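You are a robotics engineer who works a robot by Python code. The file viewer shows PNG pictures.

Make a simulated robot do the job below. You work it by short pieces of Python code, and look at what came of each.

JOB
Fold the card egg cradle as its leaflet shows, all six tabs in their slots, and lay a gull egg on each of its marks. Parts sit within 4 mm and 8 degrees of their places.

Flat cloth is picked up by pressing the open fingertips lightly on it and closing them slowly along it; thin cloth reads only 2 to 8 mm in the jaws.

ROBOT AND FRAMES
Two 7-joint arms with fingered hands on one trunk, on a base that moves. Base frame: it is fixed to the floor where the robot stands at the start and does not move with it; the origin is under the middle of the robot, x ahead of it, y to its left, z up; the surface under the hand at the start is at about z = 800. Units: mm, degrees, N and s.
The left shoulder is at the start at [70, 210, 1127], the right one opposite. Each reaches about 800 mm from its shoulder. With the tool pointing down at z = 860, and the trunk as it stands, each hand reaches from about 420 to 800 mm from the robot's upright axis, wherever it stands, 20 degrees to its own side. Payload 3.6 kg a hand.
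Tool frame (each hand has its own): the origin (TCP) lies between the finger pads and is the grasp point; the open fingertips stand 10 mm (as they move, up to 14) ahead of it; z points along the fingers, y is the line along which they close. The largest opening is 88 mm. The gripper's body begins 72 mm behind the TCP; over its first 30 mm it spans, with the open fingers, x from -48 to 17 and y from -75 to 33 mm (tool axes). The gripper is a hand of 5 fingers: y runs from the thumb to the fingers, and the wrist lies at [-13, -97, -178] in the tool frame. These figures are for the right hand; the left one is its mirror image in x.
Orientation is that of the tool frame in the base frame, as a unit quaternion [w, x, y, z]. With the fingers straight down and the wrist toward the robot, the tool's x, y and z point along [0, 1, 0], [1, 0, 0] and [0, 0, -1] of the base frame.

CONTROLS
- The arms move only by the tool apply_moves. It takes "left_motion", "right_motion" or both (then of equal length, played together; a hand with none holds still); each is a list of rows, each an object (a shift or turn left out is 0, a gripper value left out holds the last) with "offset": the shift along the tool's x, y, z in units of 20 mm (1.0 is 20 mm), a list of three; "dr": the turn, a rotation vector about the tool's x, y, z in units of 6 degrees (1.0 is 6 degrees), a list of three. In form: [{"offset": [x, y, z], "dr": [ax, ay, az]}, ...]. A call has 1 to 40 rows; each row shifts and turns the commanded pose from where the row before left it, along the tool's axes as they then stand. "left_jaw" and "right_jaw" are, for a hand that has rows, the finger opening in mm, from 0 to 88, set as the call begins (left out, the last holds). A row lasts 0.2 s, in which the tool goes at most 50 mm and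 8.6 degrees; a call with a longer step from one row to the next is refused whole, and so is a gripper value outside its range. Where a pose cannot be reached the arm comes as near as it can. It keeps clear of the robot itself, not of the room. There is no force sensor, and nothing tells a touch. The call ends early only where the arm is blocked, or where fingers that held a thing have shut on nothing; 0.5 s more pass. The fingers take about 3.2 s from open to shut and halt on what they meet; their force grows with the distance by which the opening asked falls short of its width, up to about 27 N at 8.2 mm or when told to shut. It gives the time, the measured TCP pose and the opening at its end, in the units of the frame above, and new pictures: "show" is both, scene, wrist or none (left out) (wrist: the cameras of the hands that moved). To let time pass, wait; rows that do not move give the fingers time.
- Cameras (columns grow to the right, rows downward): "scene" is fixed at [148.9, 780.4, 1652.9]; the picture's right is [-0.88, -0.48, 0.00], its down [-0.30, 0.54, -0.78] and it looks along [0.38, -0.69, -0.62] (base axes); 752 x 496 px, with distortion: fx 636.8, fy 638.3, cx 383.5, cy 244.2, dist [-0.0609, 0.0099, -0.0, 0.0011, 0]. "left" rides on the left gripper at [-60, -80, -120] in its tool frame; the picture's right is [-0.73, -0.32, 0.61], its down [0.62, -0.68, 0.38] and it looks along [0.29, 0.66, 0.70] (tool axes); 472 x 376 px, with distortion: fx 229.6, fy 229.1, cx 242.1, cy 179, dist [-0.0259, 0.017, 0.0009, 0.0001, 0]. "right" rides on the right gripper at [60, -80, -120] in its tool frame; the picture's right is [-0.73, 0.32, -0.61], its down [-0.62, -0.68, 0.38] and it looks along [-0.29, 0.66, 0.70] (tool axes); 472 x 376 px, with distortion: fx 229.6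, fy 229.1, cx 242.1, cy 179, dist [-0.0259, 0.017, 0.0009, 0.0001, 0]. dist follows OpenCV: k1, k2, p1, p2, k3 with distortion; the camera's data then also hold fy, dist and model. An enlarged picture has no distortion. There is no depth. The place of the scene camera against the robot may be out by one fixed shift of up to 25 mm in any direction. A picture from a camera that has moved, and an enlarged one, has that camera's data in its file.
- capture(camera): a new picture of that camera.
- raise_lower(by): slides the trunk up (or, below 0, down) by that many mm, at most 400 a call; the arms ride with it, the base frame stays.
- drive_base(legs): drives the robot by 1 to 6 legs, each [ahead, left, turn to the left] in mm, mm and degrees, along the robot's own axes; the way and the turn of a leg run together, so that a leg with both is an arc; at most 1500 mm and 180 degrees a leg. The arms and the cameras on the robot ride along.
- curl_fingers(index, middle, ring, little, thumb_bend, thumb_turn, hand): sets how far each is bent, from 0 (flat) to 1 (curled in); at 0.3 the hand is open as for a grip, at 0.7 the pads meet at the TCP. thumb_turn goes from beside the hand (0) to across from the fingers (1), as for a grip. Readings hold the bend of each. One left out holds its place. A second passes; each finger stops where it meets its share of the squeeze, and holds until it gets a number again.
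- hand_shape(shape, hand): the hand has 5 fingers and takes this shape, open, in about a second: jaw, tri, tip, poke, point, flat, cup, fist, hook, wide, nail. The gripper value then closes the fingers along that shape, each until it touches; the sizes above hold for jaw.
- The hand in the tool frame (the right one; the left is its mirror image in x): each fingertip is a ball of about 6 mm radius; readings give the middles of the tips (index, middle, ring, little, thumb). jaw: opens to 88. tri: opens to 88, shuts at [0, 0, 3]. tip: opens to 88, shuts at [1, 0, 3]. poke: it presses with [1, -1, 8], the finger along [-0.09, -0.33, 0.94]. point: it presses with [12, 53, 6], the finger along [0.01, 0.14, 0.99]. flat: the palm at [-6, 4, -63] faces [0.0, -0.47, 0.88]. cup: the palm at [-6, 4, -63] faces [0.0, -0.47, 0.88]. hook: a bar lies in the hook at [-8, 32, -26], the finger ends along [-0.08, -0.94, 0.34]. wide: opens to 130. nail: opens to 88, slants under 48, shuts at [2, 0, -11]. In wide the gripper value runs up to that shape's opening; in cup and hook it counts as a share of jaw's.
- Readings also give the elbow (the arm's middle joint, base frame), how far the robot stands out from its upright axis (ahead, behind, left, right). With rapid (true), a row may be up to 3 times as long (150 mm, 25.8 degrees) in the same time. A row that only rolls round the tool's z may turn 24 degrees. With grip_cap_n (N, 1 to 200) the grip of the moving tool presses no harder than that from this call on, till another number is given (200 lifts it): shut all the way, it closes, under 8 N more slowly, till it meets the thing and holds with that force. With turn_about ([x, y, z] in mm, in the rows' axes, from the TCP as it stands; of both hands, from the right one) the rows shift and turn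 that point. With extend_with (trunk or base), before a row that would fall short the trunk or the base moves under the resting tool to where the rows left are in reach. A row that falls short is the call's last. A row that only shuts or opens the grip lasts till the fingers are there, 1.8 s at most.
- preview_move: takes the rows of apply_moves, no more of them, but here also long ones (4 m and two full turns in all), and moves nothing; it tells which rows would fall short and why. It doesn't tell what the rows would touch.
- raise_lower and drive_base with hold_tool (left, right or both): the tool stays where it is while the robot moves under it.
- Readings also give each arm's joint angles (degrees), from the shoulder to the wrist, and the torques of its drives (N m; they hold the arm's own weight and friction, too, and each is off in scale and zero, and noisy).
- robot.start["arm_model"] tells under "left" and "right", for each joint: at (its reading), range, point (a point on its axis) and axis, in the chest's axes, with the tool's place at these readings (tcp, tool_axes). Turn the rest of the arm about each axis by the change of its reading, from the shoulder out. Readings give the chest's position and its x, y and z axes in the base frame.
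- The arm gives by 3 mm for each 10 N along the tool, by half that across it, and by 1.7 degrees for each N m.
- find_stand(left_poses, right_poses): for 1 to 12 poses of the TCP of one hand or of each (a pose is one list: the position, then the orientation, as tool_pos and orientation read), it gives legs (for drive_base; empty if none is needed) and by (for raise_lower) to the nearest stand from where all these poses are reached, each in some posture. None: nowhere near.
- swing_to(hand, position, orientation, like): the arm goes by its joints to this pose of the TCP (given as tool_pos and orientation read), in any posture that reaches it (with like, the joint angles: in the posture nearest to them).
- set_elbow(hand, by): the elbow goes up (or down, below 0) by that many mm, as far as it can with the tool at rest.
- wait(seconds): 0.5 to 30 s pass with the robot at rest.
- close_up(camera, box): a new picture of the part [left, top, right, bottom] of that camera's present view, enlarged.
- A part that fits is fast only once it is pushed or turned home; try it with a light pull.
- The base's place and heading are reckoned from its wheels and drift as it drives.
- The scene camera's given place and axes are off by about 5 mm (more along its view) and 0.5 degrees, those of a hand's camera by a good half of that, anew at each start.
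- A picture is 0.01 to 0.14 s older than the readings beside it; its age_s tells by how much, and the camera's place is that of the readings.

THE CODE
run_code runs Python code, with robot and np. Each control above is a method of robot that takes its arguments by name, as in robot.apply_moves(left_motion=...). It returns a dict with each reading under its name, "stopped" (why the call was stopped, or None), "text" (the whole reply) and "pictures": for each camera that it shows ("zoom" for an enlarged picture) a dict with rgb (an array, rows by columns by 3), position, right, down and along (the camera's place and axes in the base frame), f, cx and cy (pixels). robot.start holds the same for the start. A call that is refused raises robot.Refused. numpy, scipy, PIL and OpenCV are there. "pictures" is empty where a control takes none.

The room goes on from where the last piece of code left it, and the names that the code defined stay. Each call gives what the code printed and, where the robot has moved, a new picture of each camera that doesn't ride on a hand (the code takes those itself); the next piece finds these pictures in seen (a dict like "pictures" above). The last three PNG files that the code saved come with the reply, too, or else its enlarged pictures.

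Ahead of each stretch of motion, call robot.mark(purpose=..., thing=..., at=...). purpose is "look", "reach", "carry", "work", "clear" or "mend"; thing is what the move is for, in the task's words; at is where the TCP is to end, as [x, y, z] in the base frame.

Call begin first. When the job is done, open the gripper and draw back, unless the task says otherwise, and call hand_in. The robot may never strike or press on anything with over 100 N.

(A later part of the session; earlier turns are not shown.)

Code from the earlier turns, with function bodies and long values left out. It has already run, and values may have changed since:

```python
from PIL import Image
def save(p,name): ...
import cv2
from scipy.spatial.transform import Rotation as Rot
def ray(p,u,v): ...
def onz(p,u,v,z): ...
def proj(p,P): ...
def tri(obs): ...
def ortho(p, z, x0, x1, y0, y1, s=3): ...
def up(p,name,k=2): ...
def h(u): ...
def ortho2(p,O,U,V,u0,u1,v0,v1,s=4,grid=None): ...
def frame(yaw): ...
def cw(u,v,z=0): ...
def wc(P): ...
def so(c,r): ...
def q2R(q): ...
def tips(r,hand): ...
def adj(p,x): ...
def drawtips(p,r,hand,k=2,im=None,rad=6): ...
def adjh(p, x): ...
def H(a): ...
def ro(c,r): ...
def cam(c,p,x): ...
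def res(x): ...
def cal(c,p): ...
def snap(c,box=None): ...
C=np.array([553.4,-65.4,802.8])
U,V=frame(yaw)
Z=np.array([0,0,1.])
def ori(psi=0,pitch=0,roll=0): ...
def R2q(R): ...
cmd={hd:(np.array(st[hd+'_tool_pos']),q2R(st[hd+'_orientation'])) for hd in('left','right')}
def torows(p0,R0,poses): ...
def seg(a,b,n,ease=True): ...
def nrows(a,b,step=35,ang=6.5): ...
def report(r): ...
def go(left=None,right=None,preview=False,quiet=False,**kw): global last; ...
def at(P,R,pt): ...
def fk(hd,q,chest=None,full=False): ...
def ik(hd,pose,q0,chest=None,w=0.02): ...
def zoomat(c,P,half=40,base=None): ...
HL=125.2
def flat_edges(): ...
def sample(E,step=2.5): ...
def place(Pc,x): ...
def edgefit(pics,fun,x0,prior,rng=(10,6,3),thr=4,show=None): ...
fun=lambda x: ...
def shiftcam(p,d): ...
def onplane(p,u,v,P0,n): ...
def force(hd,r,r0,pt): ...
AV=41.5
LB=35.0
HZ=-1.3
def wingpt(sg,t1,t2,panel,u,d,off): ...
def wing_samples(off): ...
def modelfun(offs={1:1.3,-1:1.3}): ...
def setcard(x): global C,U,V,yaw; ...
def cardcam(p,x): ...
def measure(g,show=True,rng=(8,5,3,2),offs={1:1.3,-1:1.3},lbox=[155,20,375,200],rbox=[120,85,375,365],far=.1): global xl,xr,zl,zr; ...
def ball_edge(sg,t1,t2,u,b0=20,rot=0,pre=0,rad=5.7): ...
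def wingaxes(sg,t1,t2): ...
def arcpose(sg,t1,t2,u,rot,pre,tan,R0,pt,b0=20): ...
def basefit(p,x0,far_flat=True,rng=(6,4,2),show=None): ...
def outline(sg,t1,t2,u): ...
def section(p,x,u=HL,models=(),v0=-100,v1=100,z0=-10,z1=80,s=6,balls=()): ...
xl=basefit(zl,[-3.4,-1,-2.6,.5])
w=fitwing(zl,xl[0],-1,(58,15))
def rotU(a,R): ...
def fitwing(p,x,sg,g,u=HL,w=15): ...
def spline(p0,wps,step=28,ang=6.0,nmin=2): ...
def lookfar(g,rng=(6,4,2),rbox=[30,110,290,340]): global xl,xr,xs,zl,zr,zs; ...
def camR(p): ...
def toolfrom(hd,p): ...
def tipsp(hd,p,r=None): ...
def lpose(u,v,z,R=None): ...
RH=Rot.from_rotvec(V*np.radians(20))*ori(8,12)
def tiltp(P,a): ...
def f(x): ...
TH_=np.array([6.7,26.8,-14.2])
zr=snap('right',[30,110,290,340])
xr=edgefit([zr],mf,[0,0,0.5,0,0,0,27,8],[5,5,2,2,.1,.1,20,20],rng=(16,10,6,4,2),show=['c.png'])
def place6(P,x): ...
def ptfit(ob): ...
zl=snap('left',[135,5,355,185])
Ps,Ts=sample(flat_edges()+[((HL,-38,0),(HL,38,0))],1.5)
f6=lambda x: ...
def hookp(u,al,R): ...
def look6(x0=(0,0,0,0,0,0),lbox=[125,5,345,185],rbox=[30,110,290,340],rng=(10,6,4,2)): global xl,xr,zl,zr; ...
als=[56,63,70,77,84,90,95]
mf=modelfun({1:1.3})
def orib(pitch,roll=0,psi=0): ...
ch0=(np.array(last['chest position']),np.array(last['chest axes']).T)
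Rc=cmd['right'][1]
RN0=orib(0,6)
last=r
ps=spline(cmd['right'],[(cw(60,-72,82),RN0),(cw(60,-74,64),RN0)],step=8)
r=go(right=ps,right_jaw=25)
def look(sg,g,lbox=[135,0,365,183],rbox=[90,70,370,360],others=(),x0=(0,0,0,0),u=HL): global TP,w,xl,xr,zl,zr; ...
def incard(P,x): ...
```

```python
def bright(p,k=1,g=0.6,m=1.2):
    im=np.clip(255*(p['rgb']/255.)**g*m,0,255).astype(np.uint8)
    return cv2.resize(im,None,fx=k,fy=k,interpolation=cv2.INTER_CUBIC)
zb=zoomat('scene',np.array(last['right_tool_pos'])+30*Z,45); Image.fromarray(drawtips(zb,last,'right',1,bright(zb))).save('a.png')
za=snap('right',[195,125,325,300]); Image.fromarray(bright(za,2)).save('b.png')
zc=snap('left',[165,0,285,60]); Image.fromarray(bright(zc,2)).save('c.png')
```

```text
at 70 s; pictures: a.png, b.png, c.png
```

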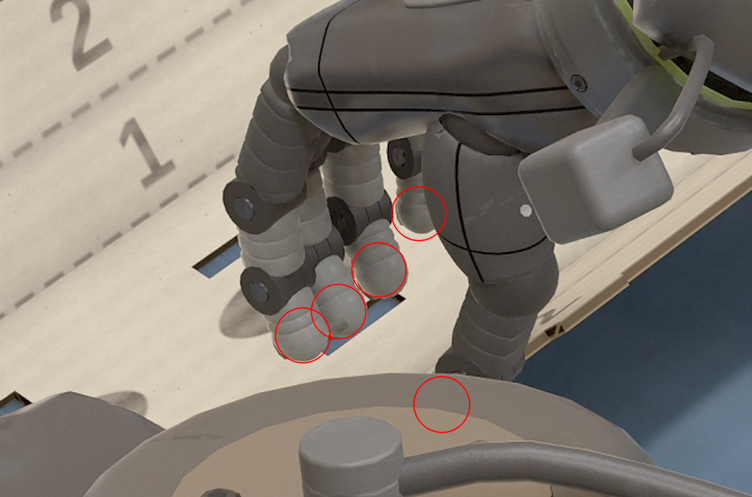

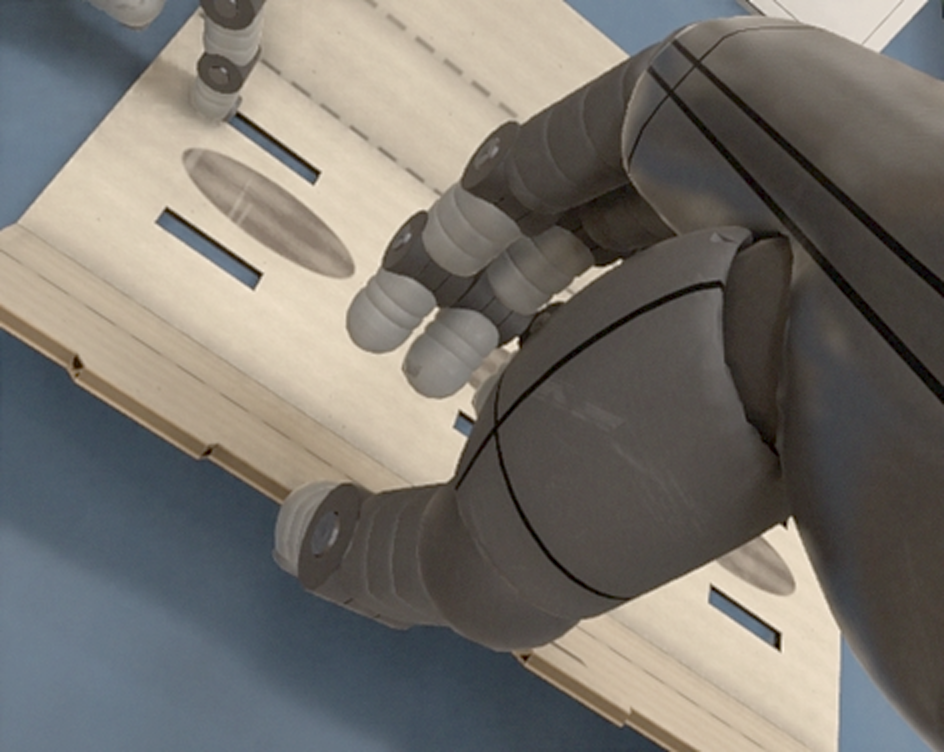

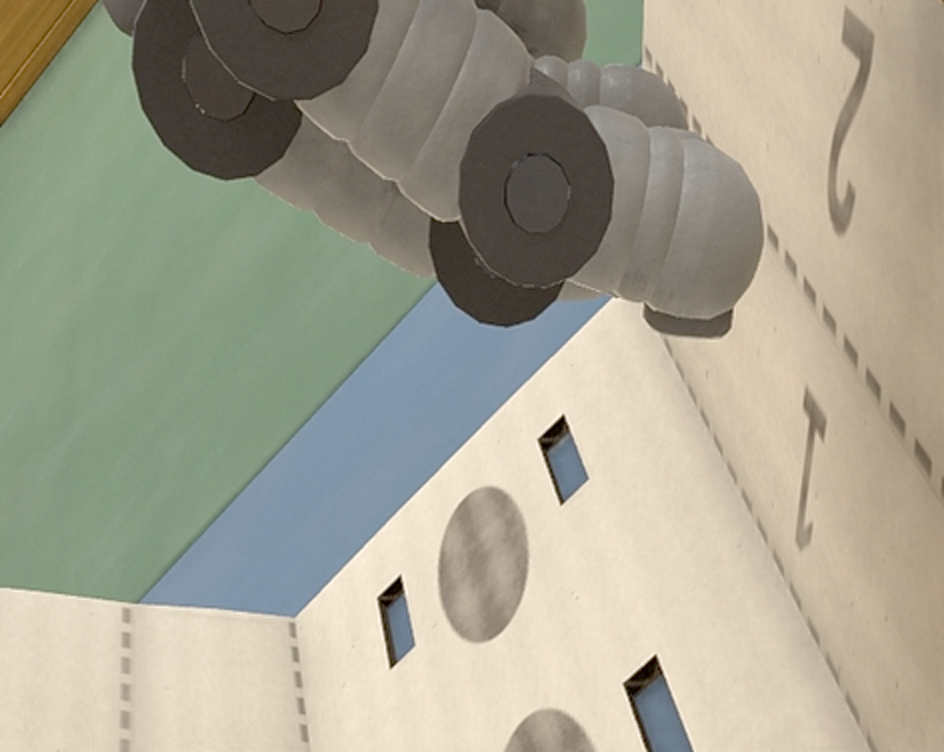

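```python
Pt,Rt=toolfrom('right',za)
def tl_(P): return Rt.T@(P-Pt)
for nm,ob in(('PIP',[(za,*H((488,152))),(zb,243,208)]),('DIP',[(za,*H((403,240))),(zb,258,292)]),('tip',[(za,*H((385,312))),(zb,302,333)]),('IP',[(za,*H((324,535))),(zb,447,385)]),('MCPth',[(za,*H((505,560))),(zb,513,272)])):
    P,e=tri(ob);print(nm,tl_(P),np.round(e,1))
cl=cardcam(zc,xl[0]);O=incard(Pt,xr[0]); Rc=np.stack([incard(Pt+Rt[:,i],xr[0])-O for i in range(3)],1)
for nm,uv,xx in(('DIP',(537,192),12.5),('tip',(680,228),4.2),('nailtip',(730,335),6),('heel',(648,325),7)):
    print(nm,Rc.T@(onplane(cl,*H(uv),O+Rc@[xx,0,0],Rc[:,0])-O))
print(tl_(onplane(za,*H((324,535)),Pt+Rt@[6,0,0],Rt[:,0])))
```

```text
PIP [ 13.3  32.1 -27.9] [0.8 0.8]
DIP [10.1 27.7 -5.4] [0.5 0.5]
tip [ 3.8 19.5  3.5] [1.2 1.2]
IP [  2.8 -22.3  -5.5] [1.2 1.2]
MCPth [ -2.6 -29.6 -38.5] [0.3 0.3]
DIP [12.5 25.9 -9.4]
tip [ 4.2 19.   1.1]
nailtip [ 6.  20.1  9.2]
heel [ 7.  24.9  4. ]
[  6.  -26.9 -12.5]
at 70 s; pictures: none, as the robot has not moved
```

```python
def thumbp(w): return np.array([0,-(6.1+w/2),2.2])
robot.mark(purpose='reach',thing='near flap of the card (panel 2)',at=cw(60,-68,39).tolist())
ps=[at(cw(60,v,z),RN0,thumbp(25)) for v,z in((-95,55),(-95,46),(-91,39.5),(-87,36.6))]
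go(right=ps,quiet=True)
robot.mark(purpose='work',thing='near flap: pinch it and bend it inward along crease 2',at=cw(60,-34,33).tolist())
ps=[]
for i in range(8):
    f_=(i+1)/8; w_=max(6,25-5.2*(i+1)); al=np.radians(40+f_*39); R_=58.5-1.5*f_
    ps.append(at(cw(60,-AV-R_*np.cos(al),HZ+R_*np.sin(al)),orib(15*f_,6),thumbp(w_)))
r=go(right=ps,right_jaw=6)
print(r['right_fingertips'])
look(-1,(83,6))
```

```text
t 73.8 stopped None
left tcp(card) [163.6  18.4   2.3] err [-1.6 -0.3 10.6] rot err [-2.19, -0.24, -0.27] w 0.0
   q [79.2, 21.0, -100.6, 46.4, 133.9, -63.5, -85.1] tau [6.89, 0.05, -2.1, -0.82, -2.23, 0.19, -0.33]
right tcp(card) [ 59.6 -43.9  54. ] err [-0.1 -0.8 -0.4] rot err [-0.12, -0.1, -0.21] w 7.5
   q [101.7, 13.2, -117.9, 95.6, 74.5, -62.6, 107.2] tau [16.17, 1.36, 5.41, -0.48, -0.52, -0.17, 0.11]
[[4.8, 4.4, 1.8], [-9.1, 8.5, 2.1], [-22.8, 4.4, -0.1], [-36.0, 4.3, -10.2], [0.7, -7.9, 0.5]]
L (array([-4.2, -2. , -2.4, -0.5, -0.1,  0.3]), 0.16412332198031346, 228)
R (array([-0.7,  0.3,  1. , -0.3, -0.7,  0.2]), 0.25707732986234144, 167)
angles (82.25, 7.25) edge [  0.  -45.9  63.9]
tips [[63.5, -41.0, 51.6], [49.7, -37.4, 48.8], [35.8, -41.1, 50.5], [21.6, -38.9, 58.9], [59.1, -52.7, 55.4]]
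at 74 s; pictures: scene, b.png, c.png, a.png
```

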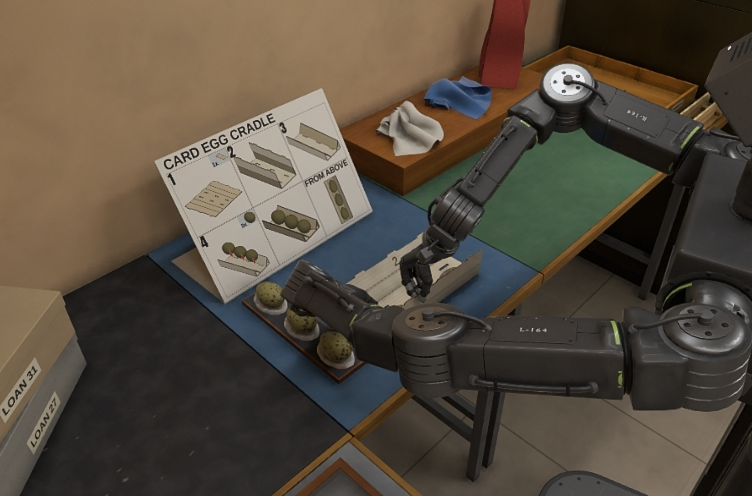

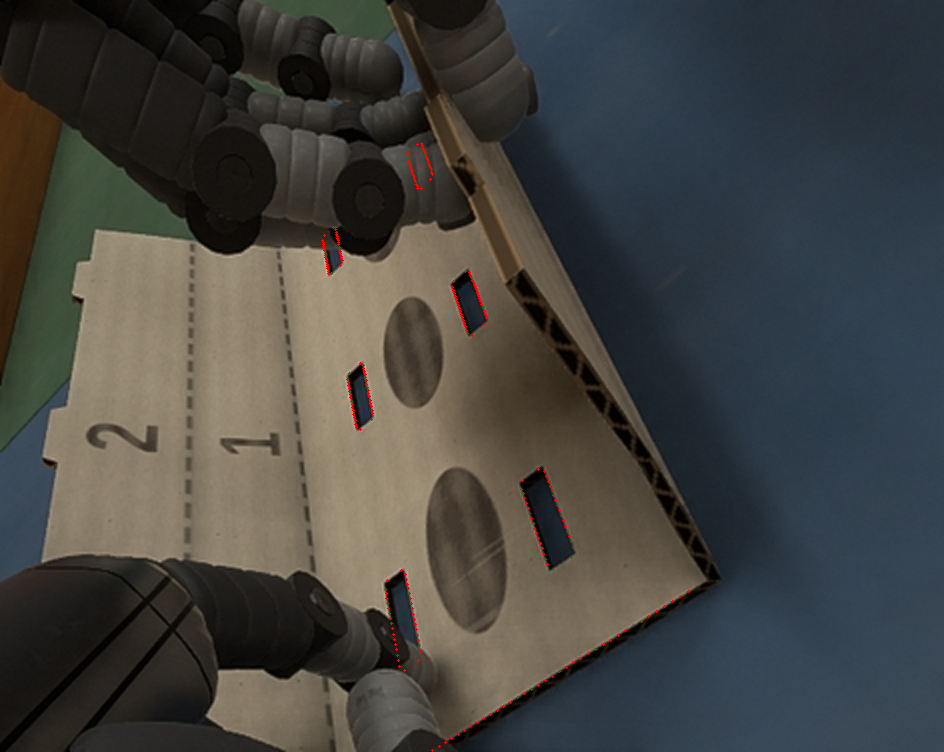

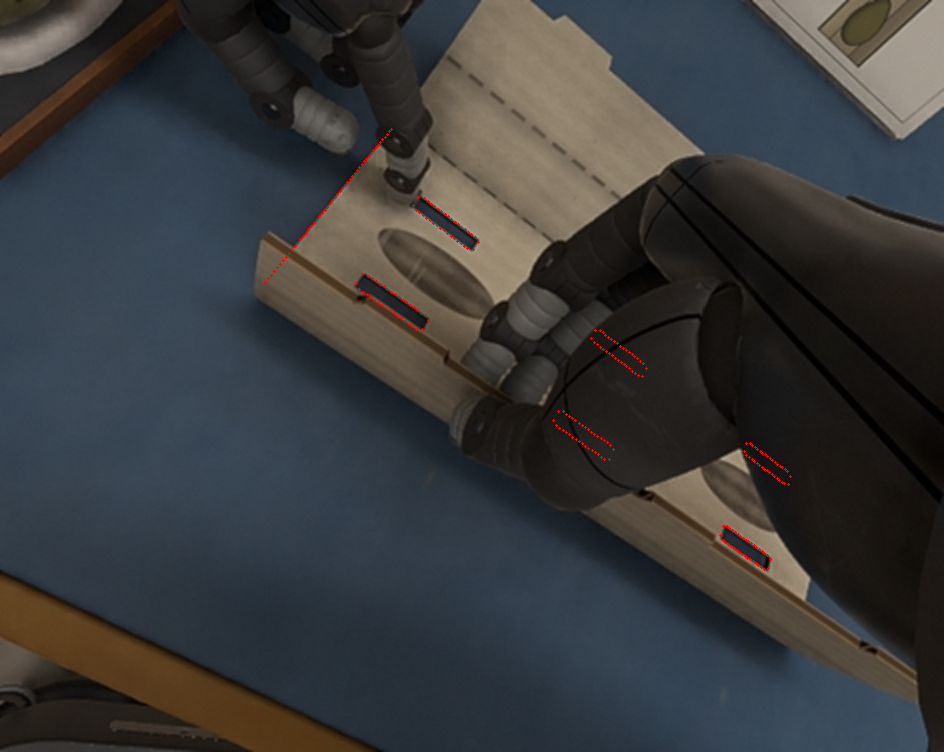

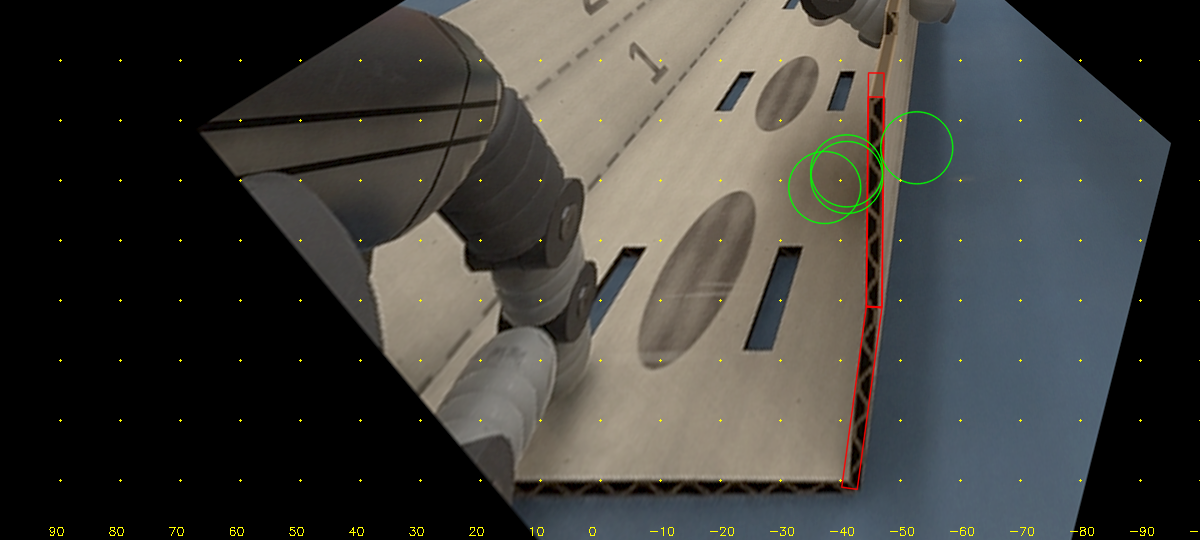

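```python
PT=np.array([0,-1,1.3])
cur=wc(cmd['right'][0]+cmd['right'][1].apply(PT)); nom=wingpt(-1,82.25,7.25,2,cur[0],24.4,0); print(cur,nom)
db=cur-nom
def pinchpose(sg,t1,t2,pitch,d=24.4,u=None,push=0):
    dd,_=wingaxes(sg,t1,t2)
    return at(cw(*(wingpt(sg,t1,t2,2,cur[0],d,0)+db+push*dd)),orib(pitch,6),PT)
key=np.array([(82.25,7.25,15,0),(82.25,7.5,17,0),(82.5,9,23,0),(83,11,29,.3),(83.5,14,35,.7),(84,18,41,1.2),(84,23,46,1.6),(84,28,49,2)])
r=go(right=[pinchpose(-1,*k[:3],push=k[3]) for k in key],right_jaw=0)
print(r['right_fingertips'])
look(-1,(84,25))
```

```text
[ 59.9 -44.3  53.4] [ 59.9 -45.8  53.3]
t 76.1 stopped None
left tcp(card) [162.5  19.8   1.9] err [-2.7  1.  10.2] rot err [-2.19, -0.24, -0.16] w 0.0
   q [79.2, 21.1, -100.6, 46.7, 133.9, -63.5, -85.1] tau [7.19, 1.21, -2.13, -1.62, -2.41, 0.54, -0.38]
right tcp(card) [ 60.1 -32.3  51.1] err [0.3 0.5 1.2] rot err [-0.82, 0.28, 0.0] w 3.6
   q [90.3, 10.0, -108.2, 61.7, 111.7, -74.5, 67.0] tau [15.1, -1.73, 4.09, 1.43, 0.93, -0.9, 0.11]
[[4.9, 4.3, 1.2], [-8.6, 5.9, 1.7], [-22.8, 4.4, -0.1], [-36.8, 3.2, -9.6], [0.5, -7.8, 1.1]]
L (array([-3.8, -4.8, -1.9, -1.6, -0.2,  0.2]), 0.1561534865765138, 172)
R (array([-0.3, -2.1, -1.2, -1.3, -0.4,  0.5]), 0.04579108762651742, 139)
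angles (88.0, 26.25) edge [  0.  -28.2  61.1]
tips [[63.1, -28.6, 48.2], [49.7, -28.6, 45.6], [35.4, -29.1, 46.7], [20.5, -23.7, 52.8], [58.4, -36.8, 56.9]]
at 76 s; pictures: scene, b.png, c.png, a.png
```

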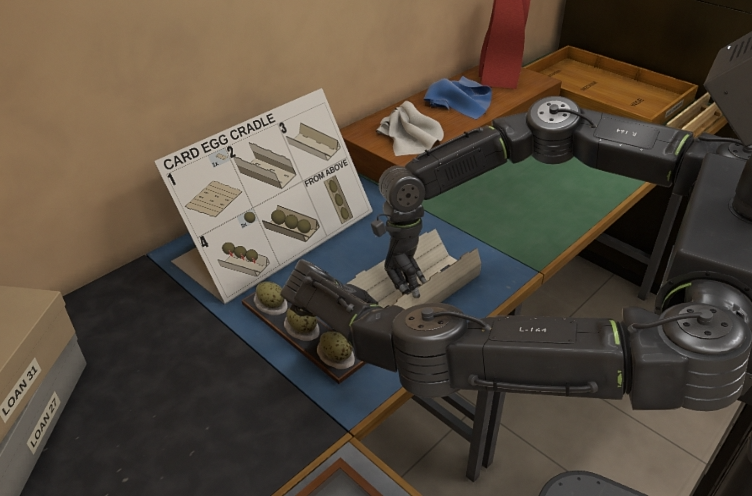

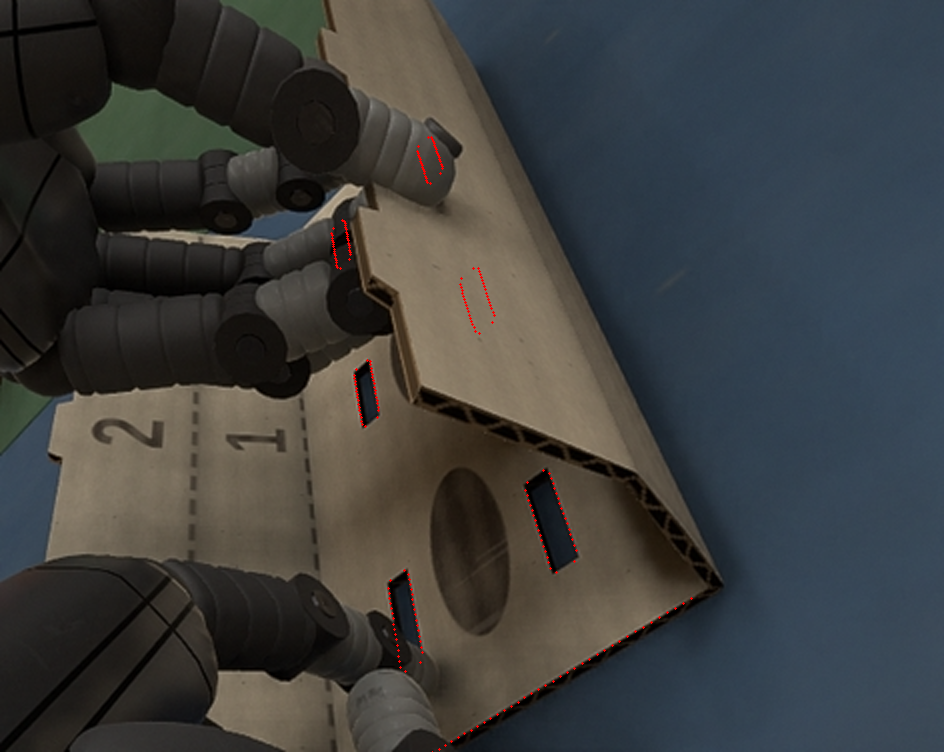

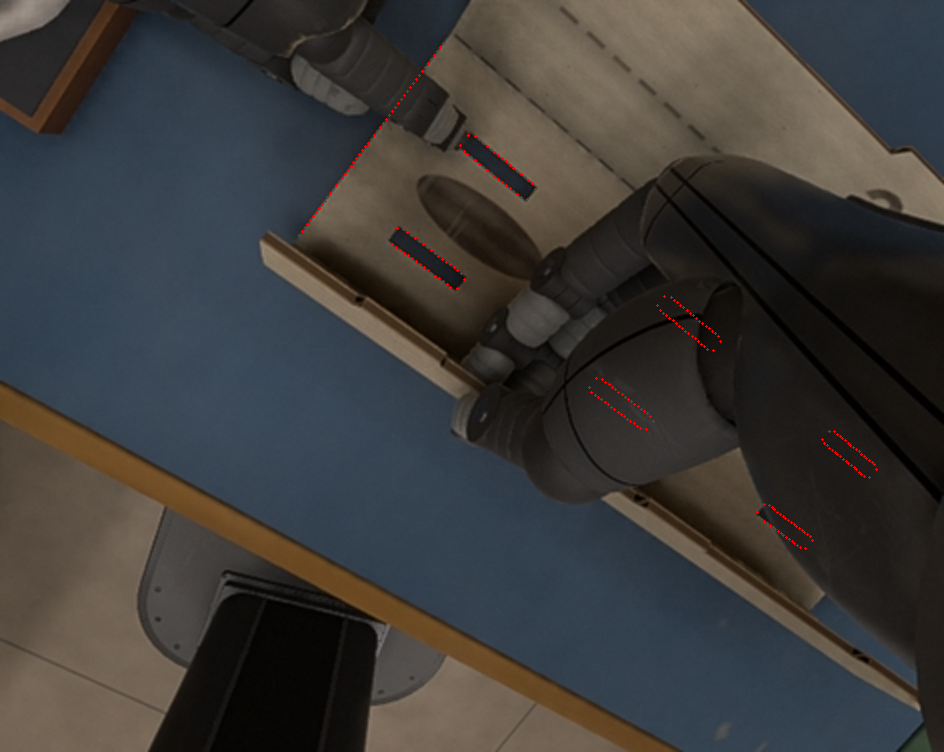

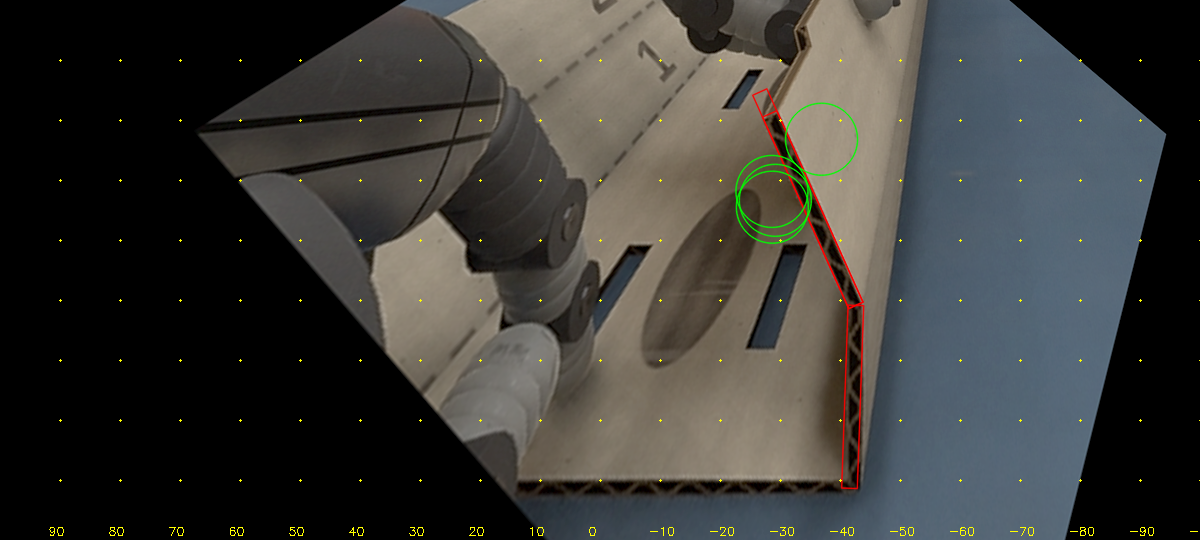

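```python
setcard([0,-2.6,0,-1.3])
cur=wc(cmd['right'][0]+cmd['right'][1].apply(PT)); nom=wingpt(-1,88,26.25,2,cur[0],24.4,0); db=cur-nom; print(cur,nom)
key=np.array([(87.5,33,51),(86,42,53),(83,52,54),(79,62,54),(75,72,54),(71,82,54),(67,91,54),(64,99,54),(62,104,54)])
ps=[pinchpose(-1,*k) for k in key]
r=go(right=ps,preview=True)
if 'every row' in r['text']:
    r=go(right=ps); print(r['right_fingertips'])
    look(-1,(63,100))
```

```text
[ 59.2 -33.1  49.8] [ 59.2 -32.5  51.4]
every row is in reach
right fingertips at the last pose, as now bent (base frame): [[527.0, 15.0, 829.0], [523.0, 3.0, 827.0], [518.0, -12.0, 828.0], [519.0, -27.0, 834.0], [520.0, 13.0, 838.0]]
t 78.4 stopped None
left tcp(card) [162.7  16.1   1.1] err [-2.9 -1.5  9.4] rot err [-2.19, -0.24, -0.27] w 80.7
   q [79.1, 20.8, -100.6, 46.1, 133.9, -63.6, -85.2] tau [7.99, 1.98, -2.28, -1.22, -2.49, 0.38, -0.32]
right tcp(card) [ 58.6 -31.2  34.8] err [-0.4 -0.1  5. ] rot err [0.26, 0.44, 0.01] w 2.4
   q [87.0, 7.3, -109.1, 52.8, 117.6, -77.0, 61.6] tau [10.47, 1.81, -0.65, 0.43, -1.32, -0.34, 0.06]
[[5.1, 0.3, 0.8], [-8.1, 2.5, 0.1], [-22.9, 1.5, -1.1], [-36.8, 3.2, -9.6], [1.4, -9.2, 0.9]]
L (array([-4.7, -0.6, -3. ,  0.1,  0.3,  0.4]), 0.2105574644568407, 152)
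R (array([ 1.4,  0.6,  1.1, -0.2,  0.3,  0.3]), 0.0509036293910975, 136)
angles (64.5, 84.25) edge [  0.  -24.7  44.4]
tips [[62.9, -31.5, 35.5], [49.8, -30.9, 33.1], [34.9, -31.8, 33.5], [20.1, -25.1, 36.0], [59.2, -37.5, 42.9]]
at 79 s; pictures: scene, b.png, c.png, a.png
```

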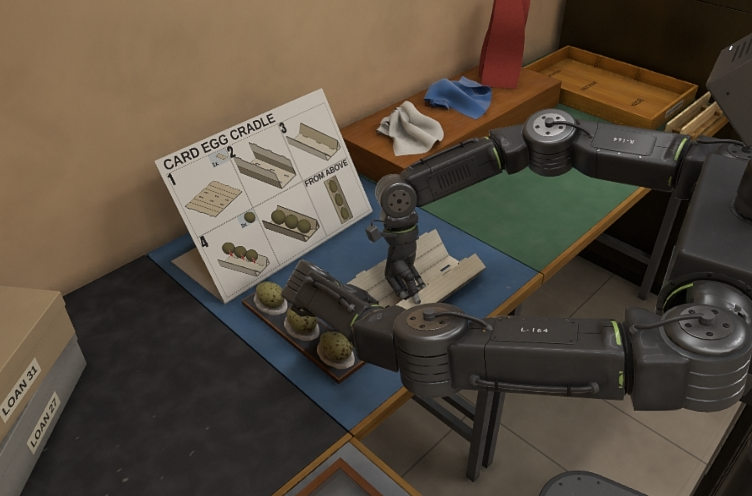

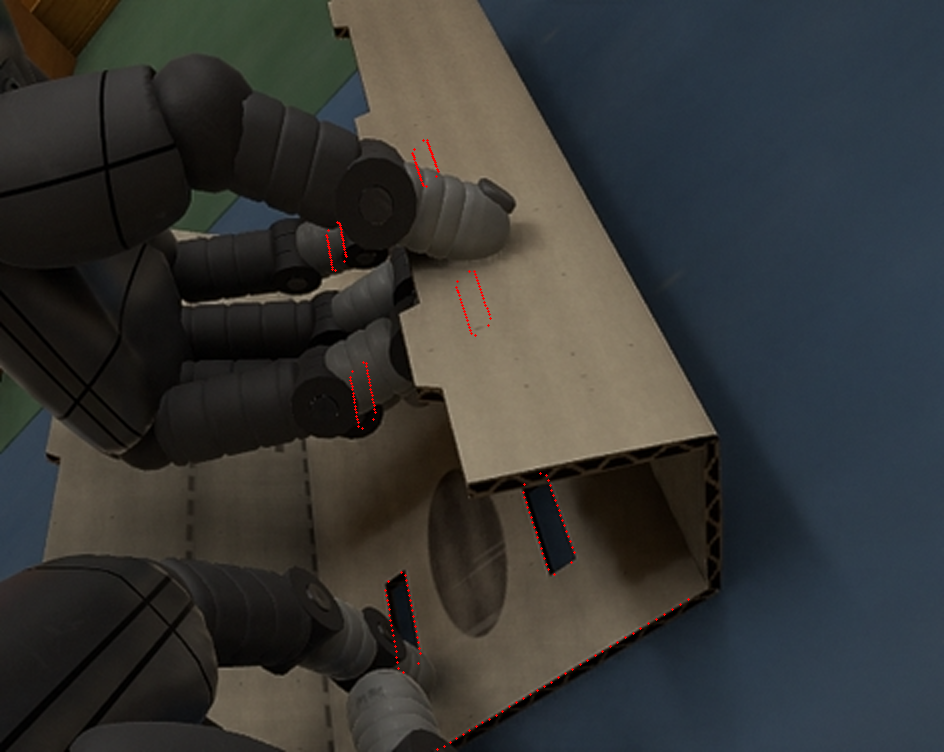

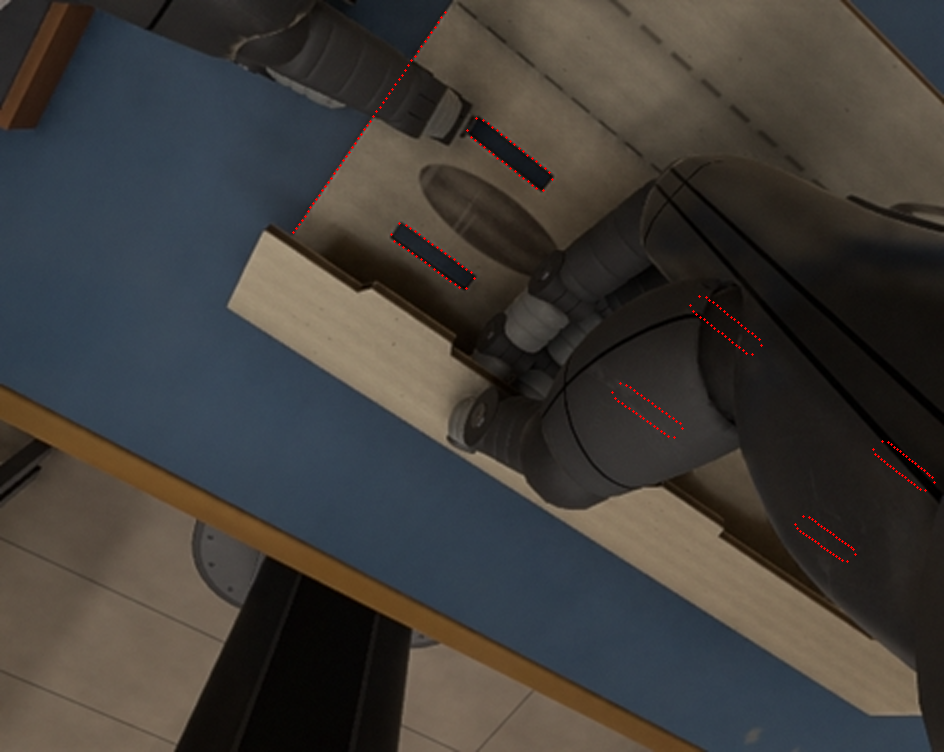

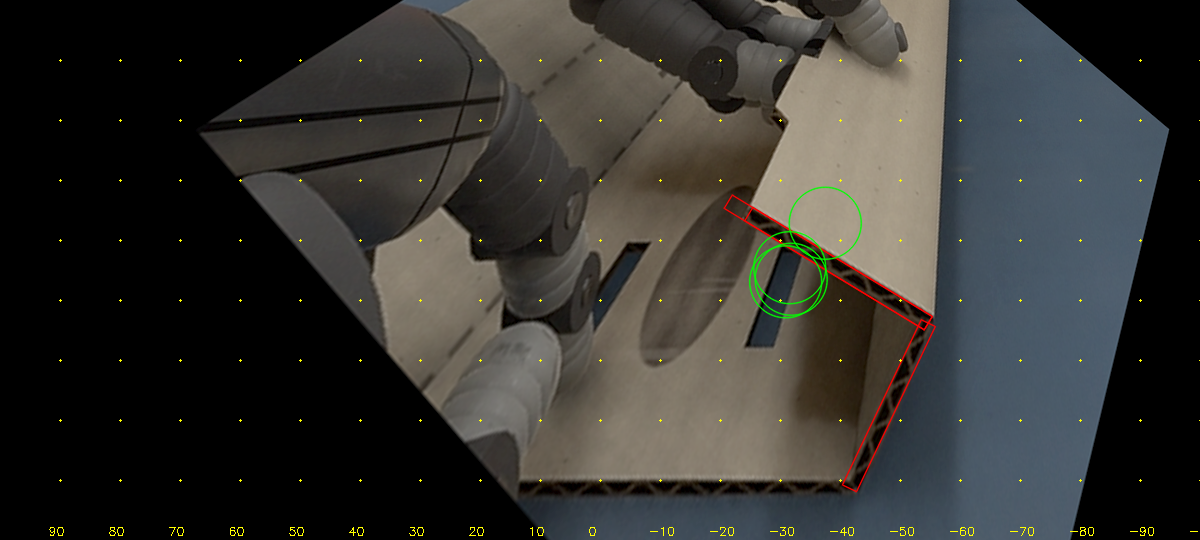

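```python
p0,R_=cmd['right']
ps=[(p0+(-5.5*V-10*Z)*f_,R_) for f_ in(0.3,0.6,0.85,1)]
r=go(right=ps,preview=True)
if 'every row' in r['text']:
    r=go(right=ps); print(r['right_fingertips'])
    look(-1,(52,105))
```

```text
every row is in reach
right fingertips at the last pose, as now bent (base frame): [[520.0, 17.0, 822.0], [516.0, 3.0, 821.0], [512.0, -10.0, 821.0], [514.0, -25.0, 824.0], [513.0, 15.0, 830.0]]
t 80.0 stopped None
left tcp(card) [162.8  16.    1.3] err [-2.9 -1.6  9.6] rot err [-2.08, -0.25, -0.16] w 80.7
   q [79.1, 20.8, -100.6, 46.1, 133.9, -63.5, -85.2] tau [7.22, 1.0, -2.14, -1.34, -2.39, 0.22, -0.31]
right tcp(card) [ 58.  -38.2  24.2] err [-1.  -1.7  4.4] rot err [0.47, 0.53, -0.1] w 2.1
   q [86.8, 7.2, -111.2, 53.8, 118.9, -74.8, 61.7] tau [12.96, 1.66, -0.42, -1.54, -1.65, 0.21, 0.07]
[[4.4, 0.9, 2.0], [-9.6, 2.5, 0.5], [-22.9, 1.5, -1.1], [-36.0, 3.6, -10.1], [1.4, -9.2, 0.9]]
L (array([-5.9,  2.1, -5.3,  1.2,  1.4,  0.1]), 0.32563580676041043, 161)
R (array([-0.7,  1.2,  0.1, -0.1,  1.4,  0.1]), 0.03750621422779678, 129)
angles (45.5, 116.25) edge [  0.  -29.6  31.4]
tips [[62.8, -37.8, 24.2], [48.7, -36.9, 22.7], [35.3, -37.4, 23.5], [21.3, -30.0, 25.9], [59.6, -42.9, 32.9]]
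at 80 s; pictures: scene, b.png, c.png, a.png
```

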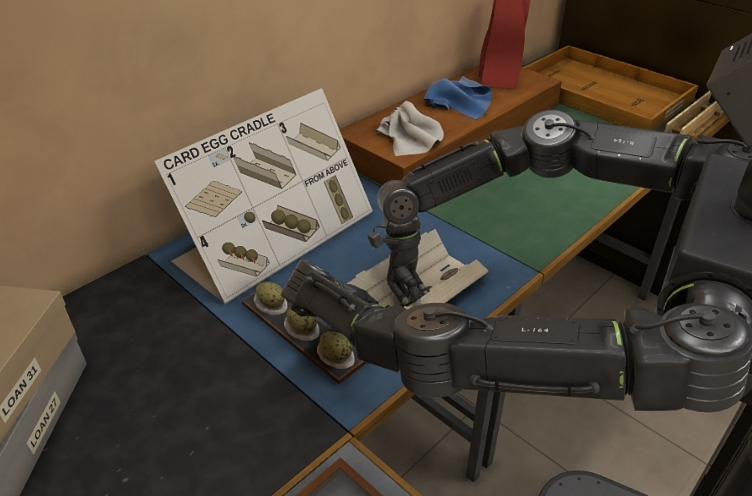

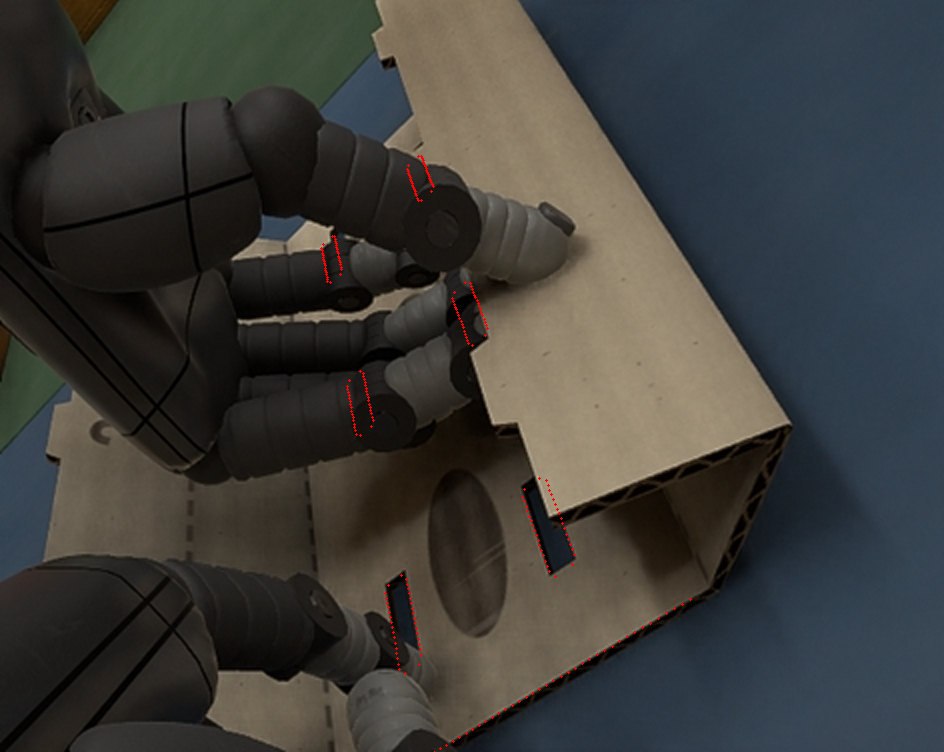

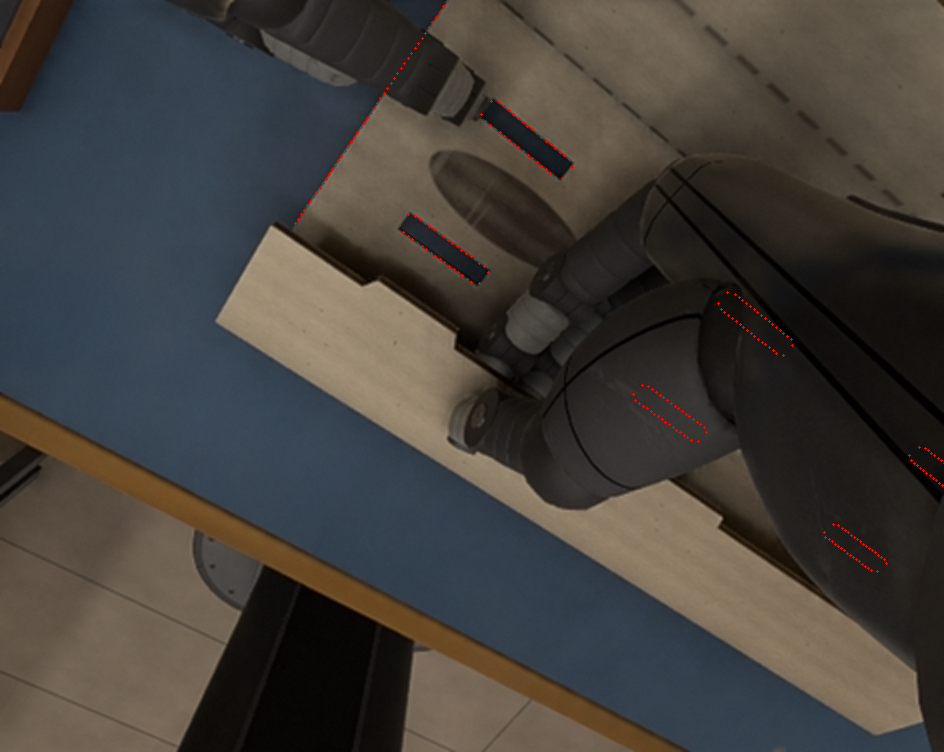

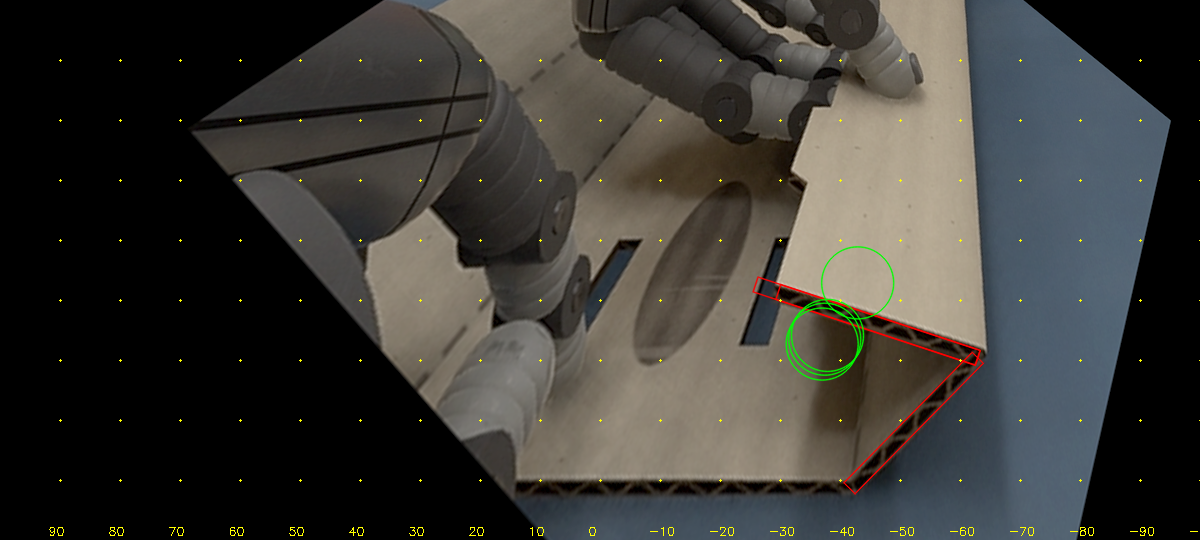

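```python
print(wc(cmd['right'][0]+cmd['right'][1].apply([0,-7.5,1])))
RP=orib(-6,6)
def fingp(w): return np.array([0,6.0+w/2,3.3])
wp=[at(cw(59,-49,40),orib(46,6),thumbp(10)),at(cw(59,-59,51),orib(32,6),thumbp(20)),at(cw(59,-68,68),orib(14,6),thumbp(23)),at(cw(59,-60,67),orib(-2,6),fingp(23)),at(cw(59,-65,58),RP,fingp(23))]
ps=spline(cmd['right'],wp,step=14,ang=6); print(len(ps))
robot.mark(purpose='reach',thing='outer face of the near flap',at=ps[-1][0].tolist())
r=go(right=ps,preview=True)
if 'every row' in r['text']:
    r=go(right=ps,right_jaw=23); print(r['right_fingertips'])
    look(-1,(48,64))
```

```text
[ 59.1 -41.8  25.3]
12
every row is in reach
right fingertips at the last pose, as now bent (base frame): [[477.0, 29.0, 861.0], [474.0, 15.0, 861.0], [470.0, 3.0, 861.0], [467.0, -11.0, 869.0], [466.0, 29.0, 861.0]]
t 83.1 stopped None
left tcp(card) [163.1  19.    0.8] err [-2.5  1.4  9.1] rot err [-2.19, -0.13, -0.16] w 0.0
   q [79.1, 20.9, -100.6, 46.2, 133.9, -63.6, -85.2] tau [7.23, 0.99, -1.8, -0.9, -2.2, 0.42, -0.36]
right tcp(card) [ 58.4 -83.5  60.8] err [-0.3 -0.8  1.4] rot err [-0.09, -0.08, 0.04] w 24.8
   q [108.3, 2.7, -126.3, 111.5, 54.8, -74.5, 139.6] tau [12.84, 1.49, 4.24, 0.22, -0.42, -0.36, 0.13]
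[[5.6, 15.8, 2.6], [-9.8, 17.2, 3.0], [-23.2, 17.6, -0.2], [-36.8, 20.4, -9.8], [0.4, -19.1, 2.0]]
L (array([-3.9, -2.3, -0.9, -0.3, -0.2,  0.3]), 0.018533789711905002, 252)
R (array([  0.8, -18.2,  15.3,  -3.4,  -4.4,   1. ]), 0.5146994024017599, 116)
angles (49.25, 60.25) edge [  0.  -49.7  54.8]
tips [[58.9, -56.0, 41.1], [43.8, -53.4, 39.1], [30.1, -52.5, 40.8], [15.6, -50.3, 49.0], [51.6, -90.0, 34.7]]
at 83 s; pictures: scene, b.png, c.png, a.png
```

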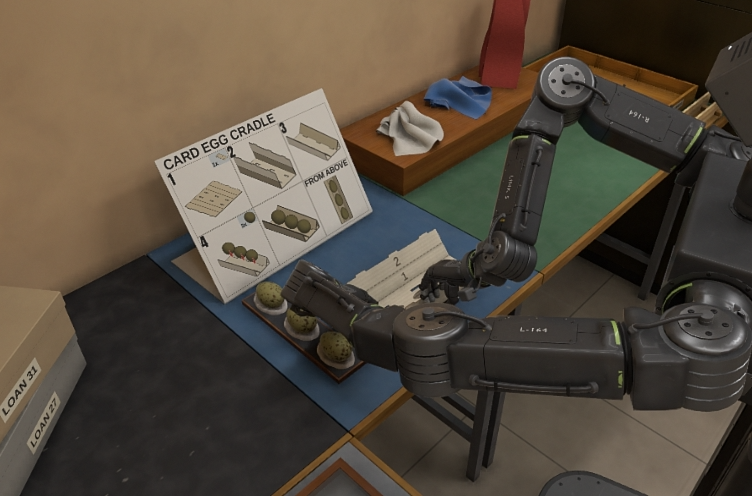

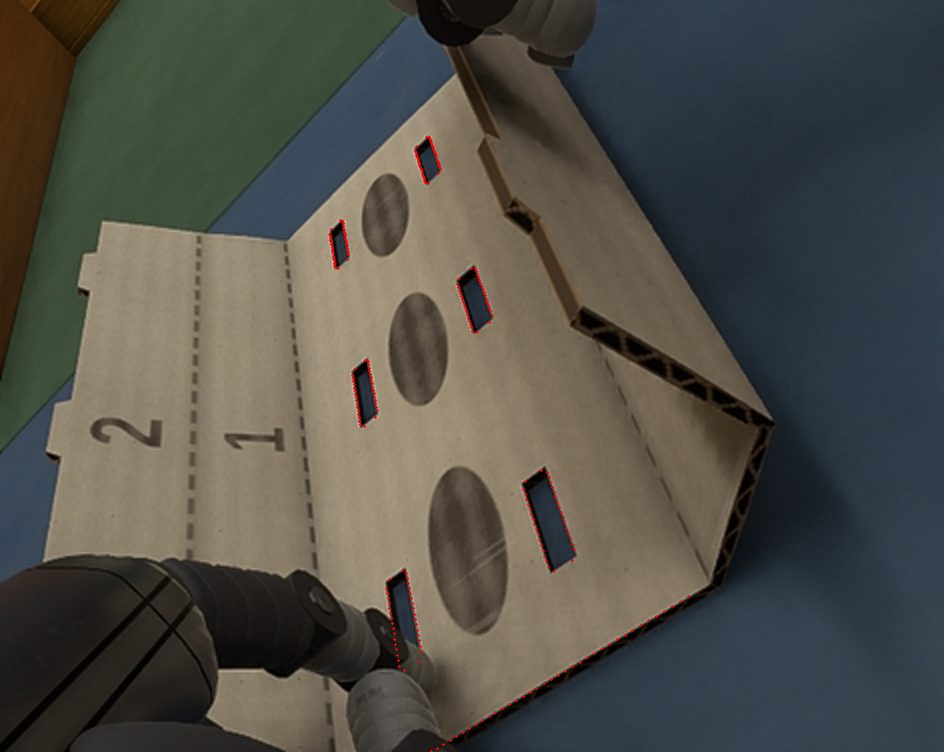

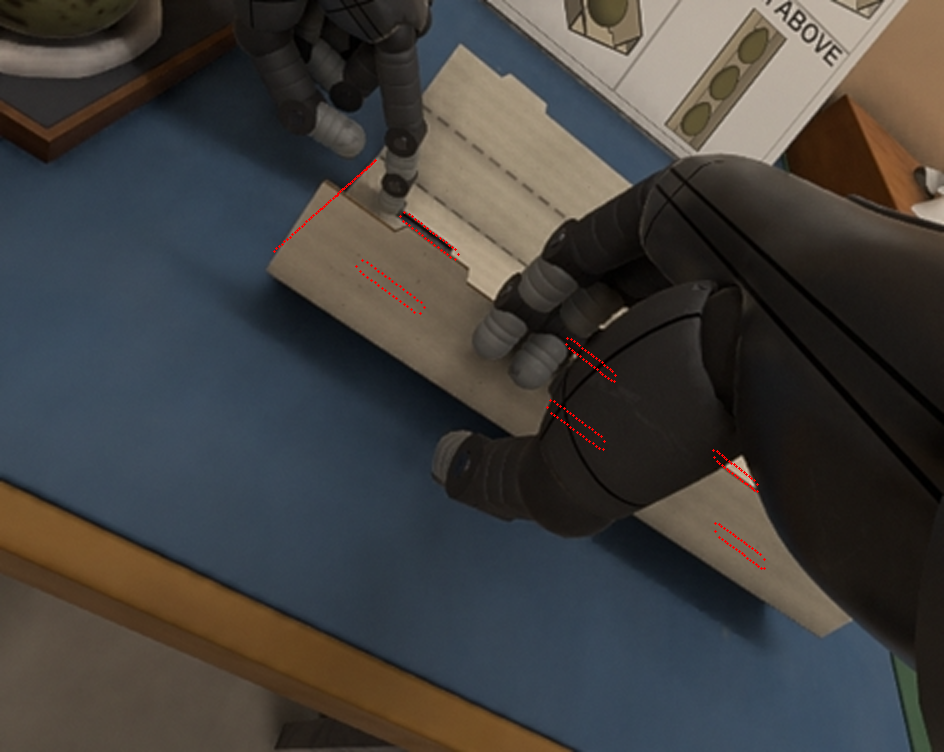

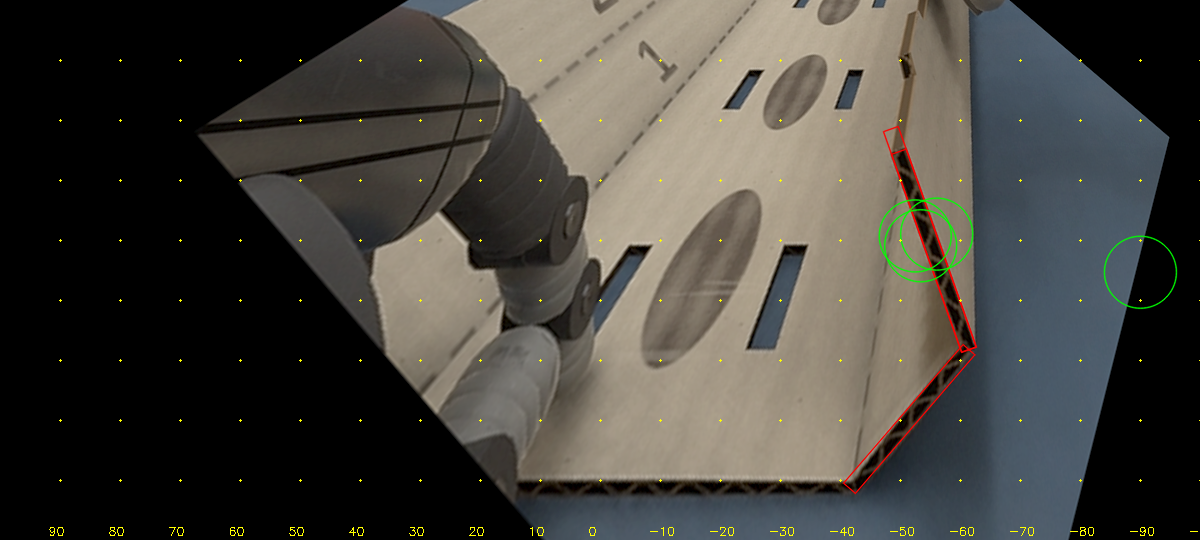

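```python
robot.mark(purpose='work',thing='near flap: fold it down and put its three tabs in their slots',at=cw(59,-34,20).tolist())
pp=[(-63.5,53),(-58,50.5),(-50,50.3),(-42,49.5),(-34,47),(-27.5,42.5),(-22.5,37),(-19.5,31.5),(-17.5,26.5)]
r=go(right=[at(cw(59,*p),RP,fingp(23)) for p in pp]); print(r['right_fingertips'])
def visible(ux):  # slot edges of the chosen rows only
    keep=[(p[0]>120) or any(abs(p[0]-u)<16 and np.sign(p[1])==sg for u,sg in ux) for p in Ps]
    P,T=Ps[keep],Ts[keep]; return lambda x:(place6(P,x),place6(P+T,x))
XL0=np.array([-4.0,-2.0,-1.6,0,-0.2,0.25])
def look(sg,g,vis=((88,1),(0,1),(88,-1)),lbox=[135,0,365,183],rbox=[90,70,370,360],others=(),x0=(0,0,0,0),u=HL,rng=(8,5,3,2)):
    global zl,zr,xl,w,TP
    zl=snap('left',lbox); zr=snap('right',rbox); Image.fromarray(bright(zr,2,.8,1.2)).save('c.png')
    xl=edgefit([zl],visible(vis),XL0+np.r_[x0,0,0],[2,2,1,1,.1,.1],rng=rng,show=['b.png']);print('L',xl)
    w=fitwing(zl,xl[0],sg,g,u);print('angles',w,'edge',wingpt(sg,*w,2,0,LB,0),'tab tip',wingpt(sg,*w,2,0,LB+4,np.array([-1.3,1.3])).round(1).tolist())
    TP=wc(tipsp('right',zr));print('tips',TP.round(1).tolist())
    Image.fromarray(section(zl,xl[0],u,models=[(sg,*w)]+list(others),balls=TP[[0,1,2,4]],v0=-70,v1=70,z1=60,s=8)).save('a.png')
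look(-1,(83,108))
```

```text
t 85.4 stopped None
left tcp(card) [163.1  18.7   1.1] err [-2.5  1.1  9.4] rot err [-2.19, -0.13, -0.16] w 0.0
   q [79.1, 20.9, -100.6, 46.1, 133.9, -63.6, -85.3] tau [7.21, 0.62, -2.05, -1.01, -2.23, 0.32, -0.32]
right tcp(card) [ 58.3 -35.8  30.7] err [-0.4 -0.5  2.8] rot err [-0.02, -0.17, 0.04] w 25.7
   q [101.9, 5.6, -127.4, 102.3, 49.7, -70.3, 132.8] tau [11.1, 0.64, 2.99, 0.79, 0.16, 0.04, 0.11]
[[5.6, 15.8, 2.6], [-8.9, 18.9, 3.1], [-23.2, 17.6, -0.2], [-36.8, 20.4, -9.8], [0.4, -19.1, 2.0]]
L (array([-3.6, -2.5, -0.7, -0.3, -0.2,  0.2]), 0.14253637547478748, 114)
angles (76.75, 116.75) edge [  0.  -14.5  20.2] tab tip [[0.0, -10.3, 20.5], [0.0, -10.9, 18.0]]
tips [[62.7, -19.4, 30.9], [48.4, -16.1, 29.2], [33.8, -17.6, 30.9], [19.3, -15.7, 39.2], [57.5, -54.1, 27.1]]
at 86 s; pictures: scene, c.png, b.png, a.png
```

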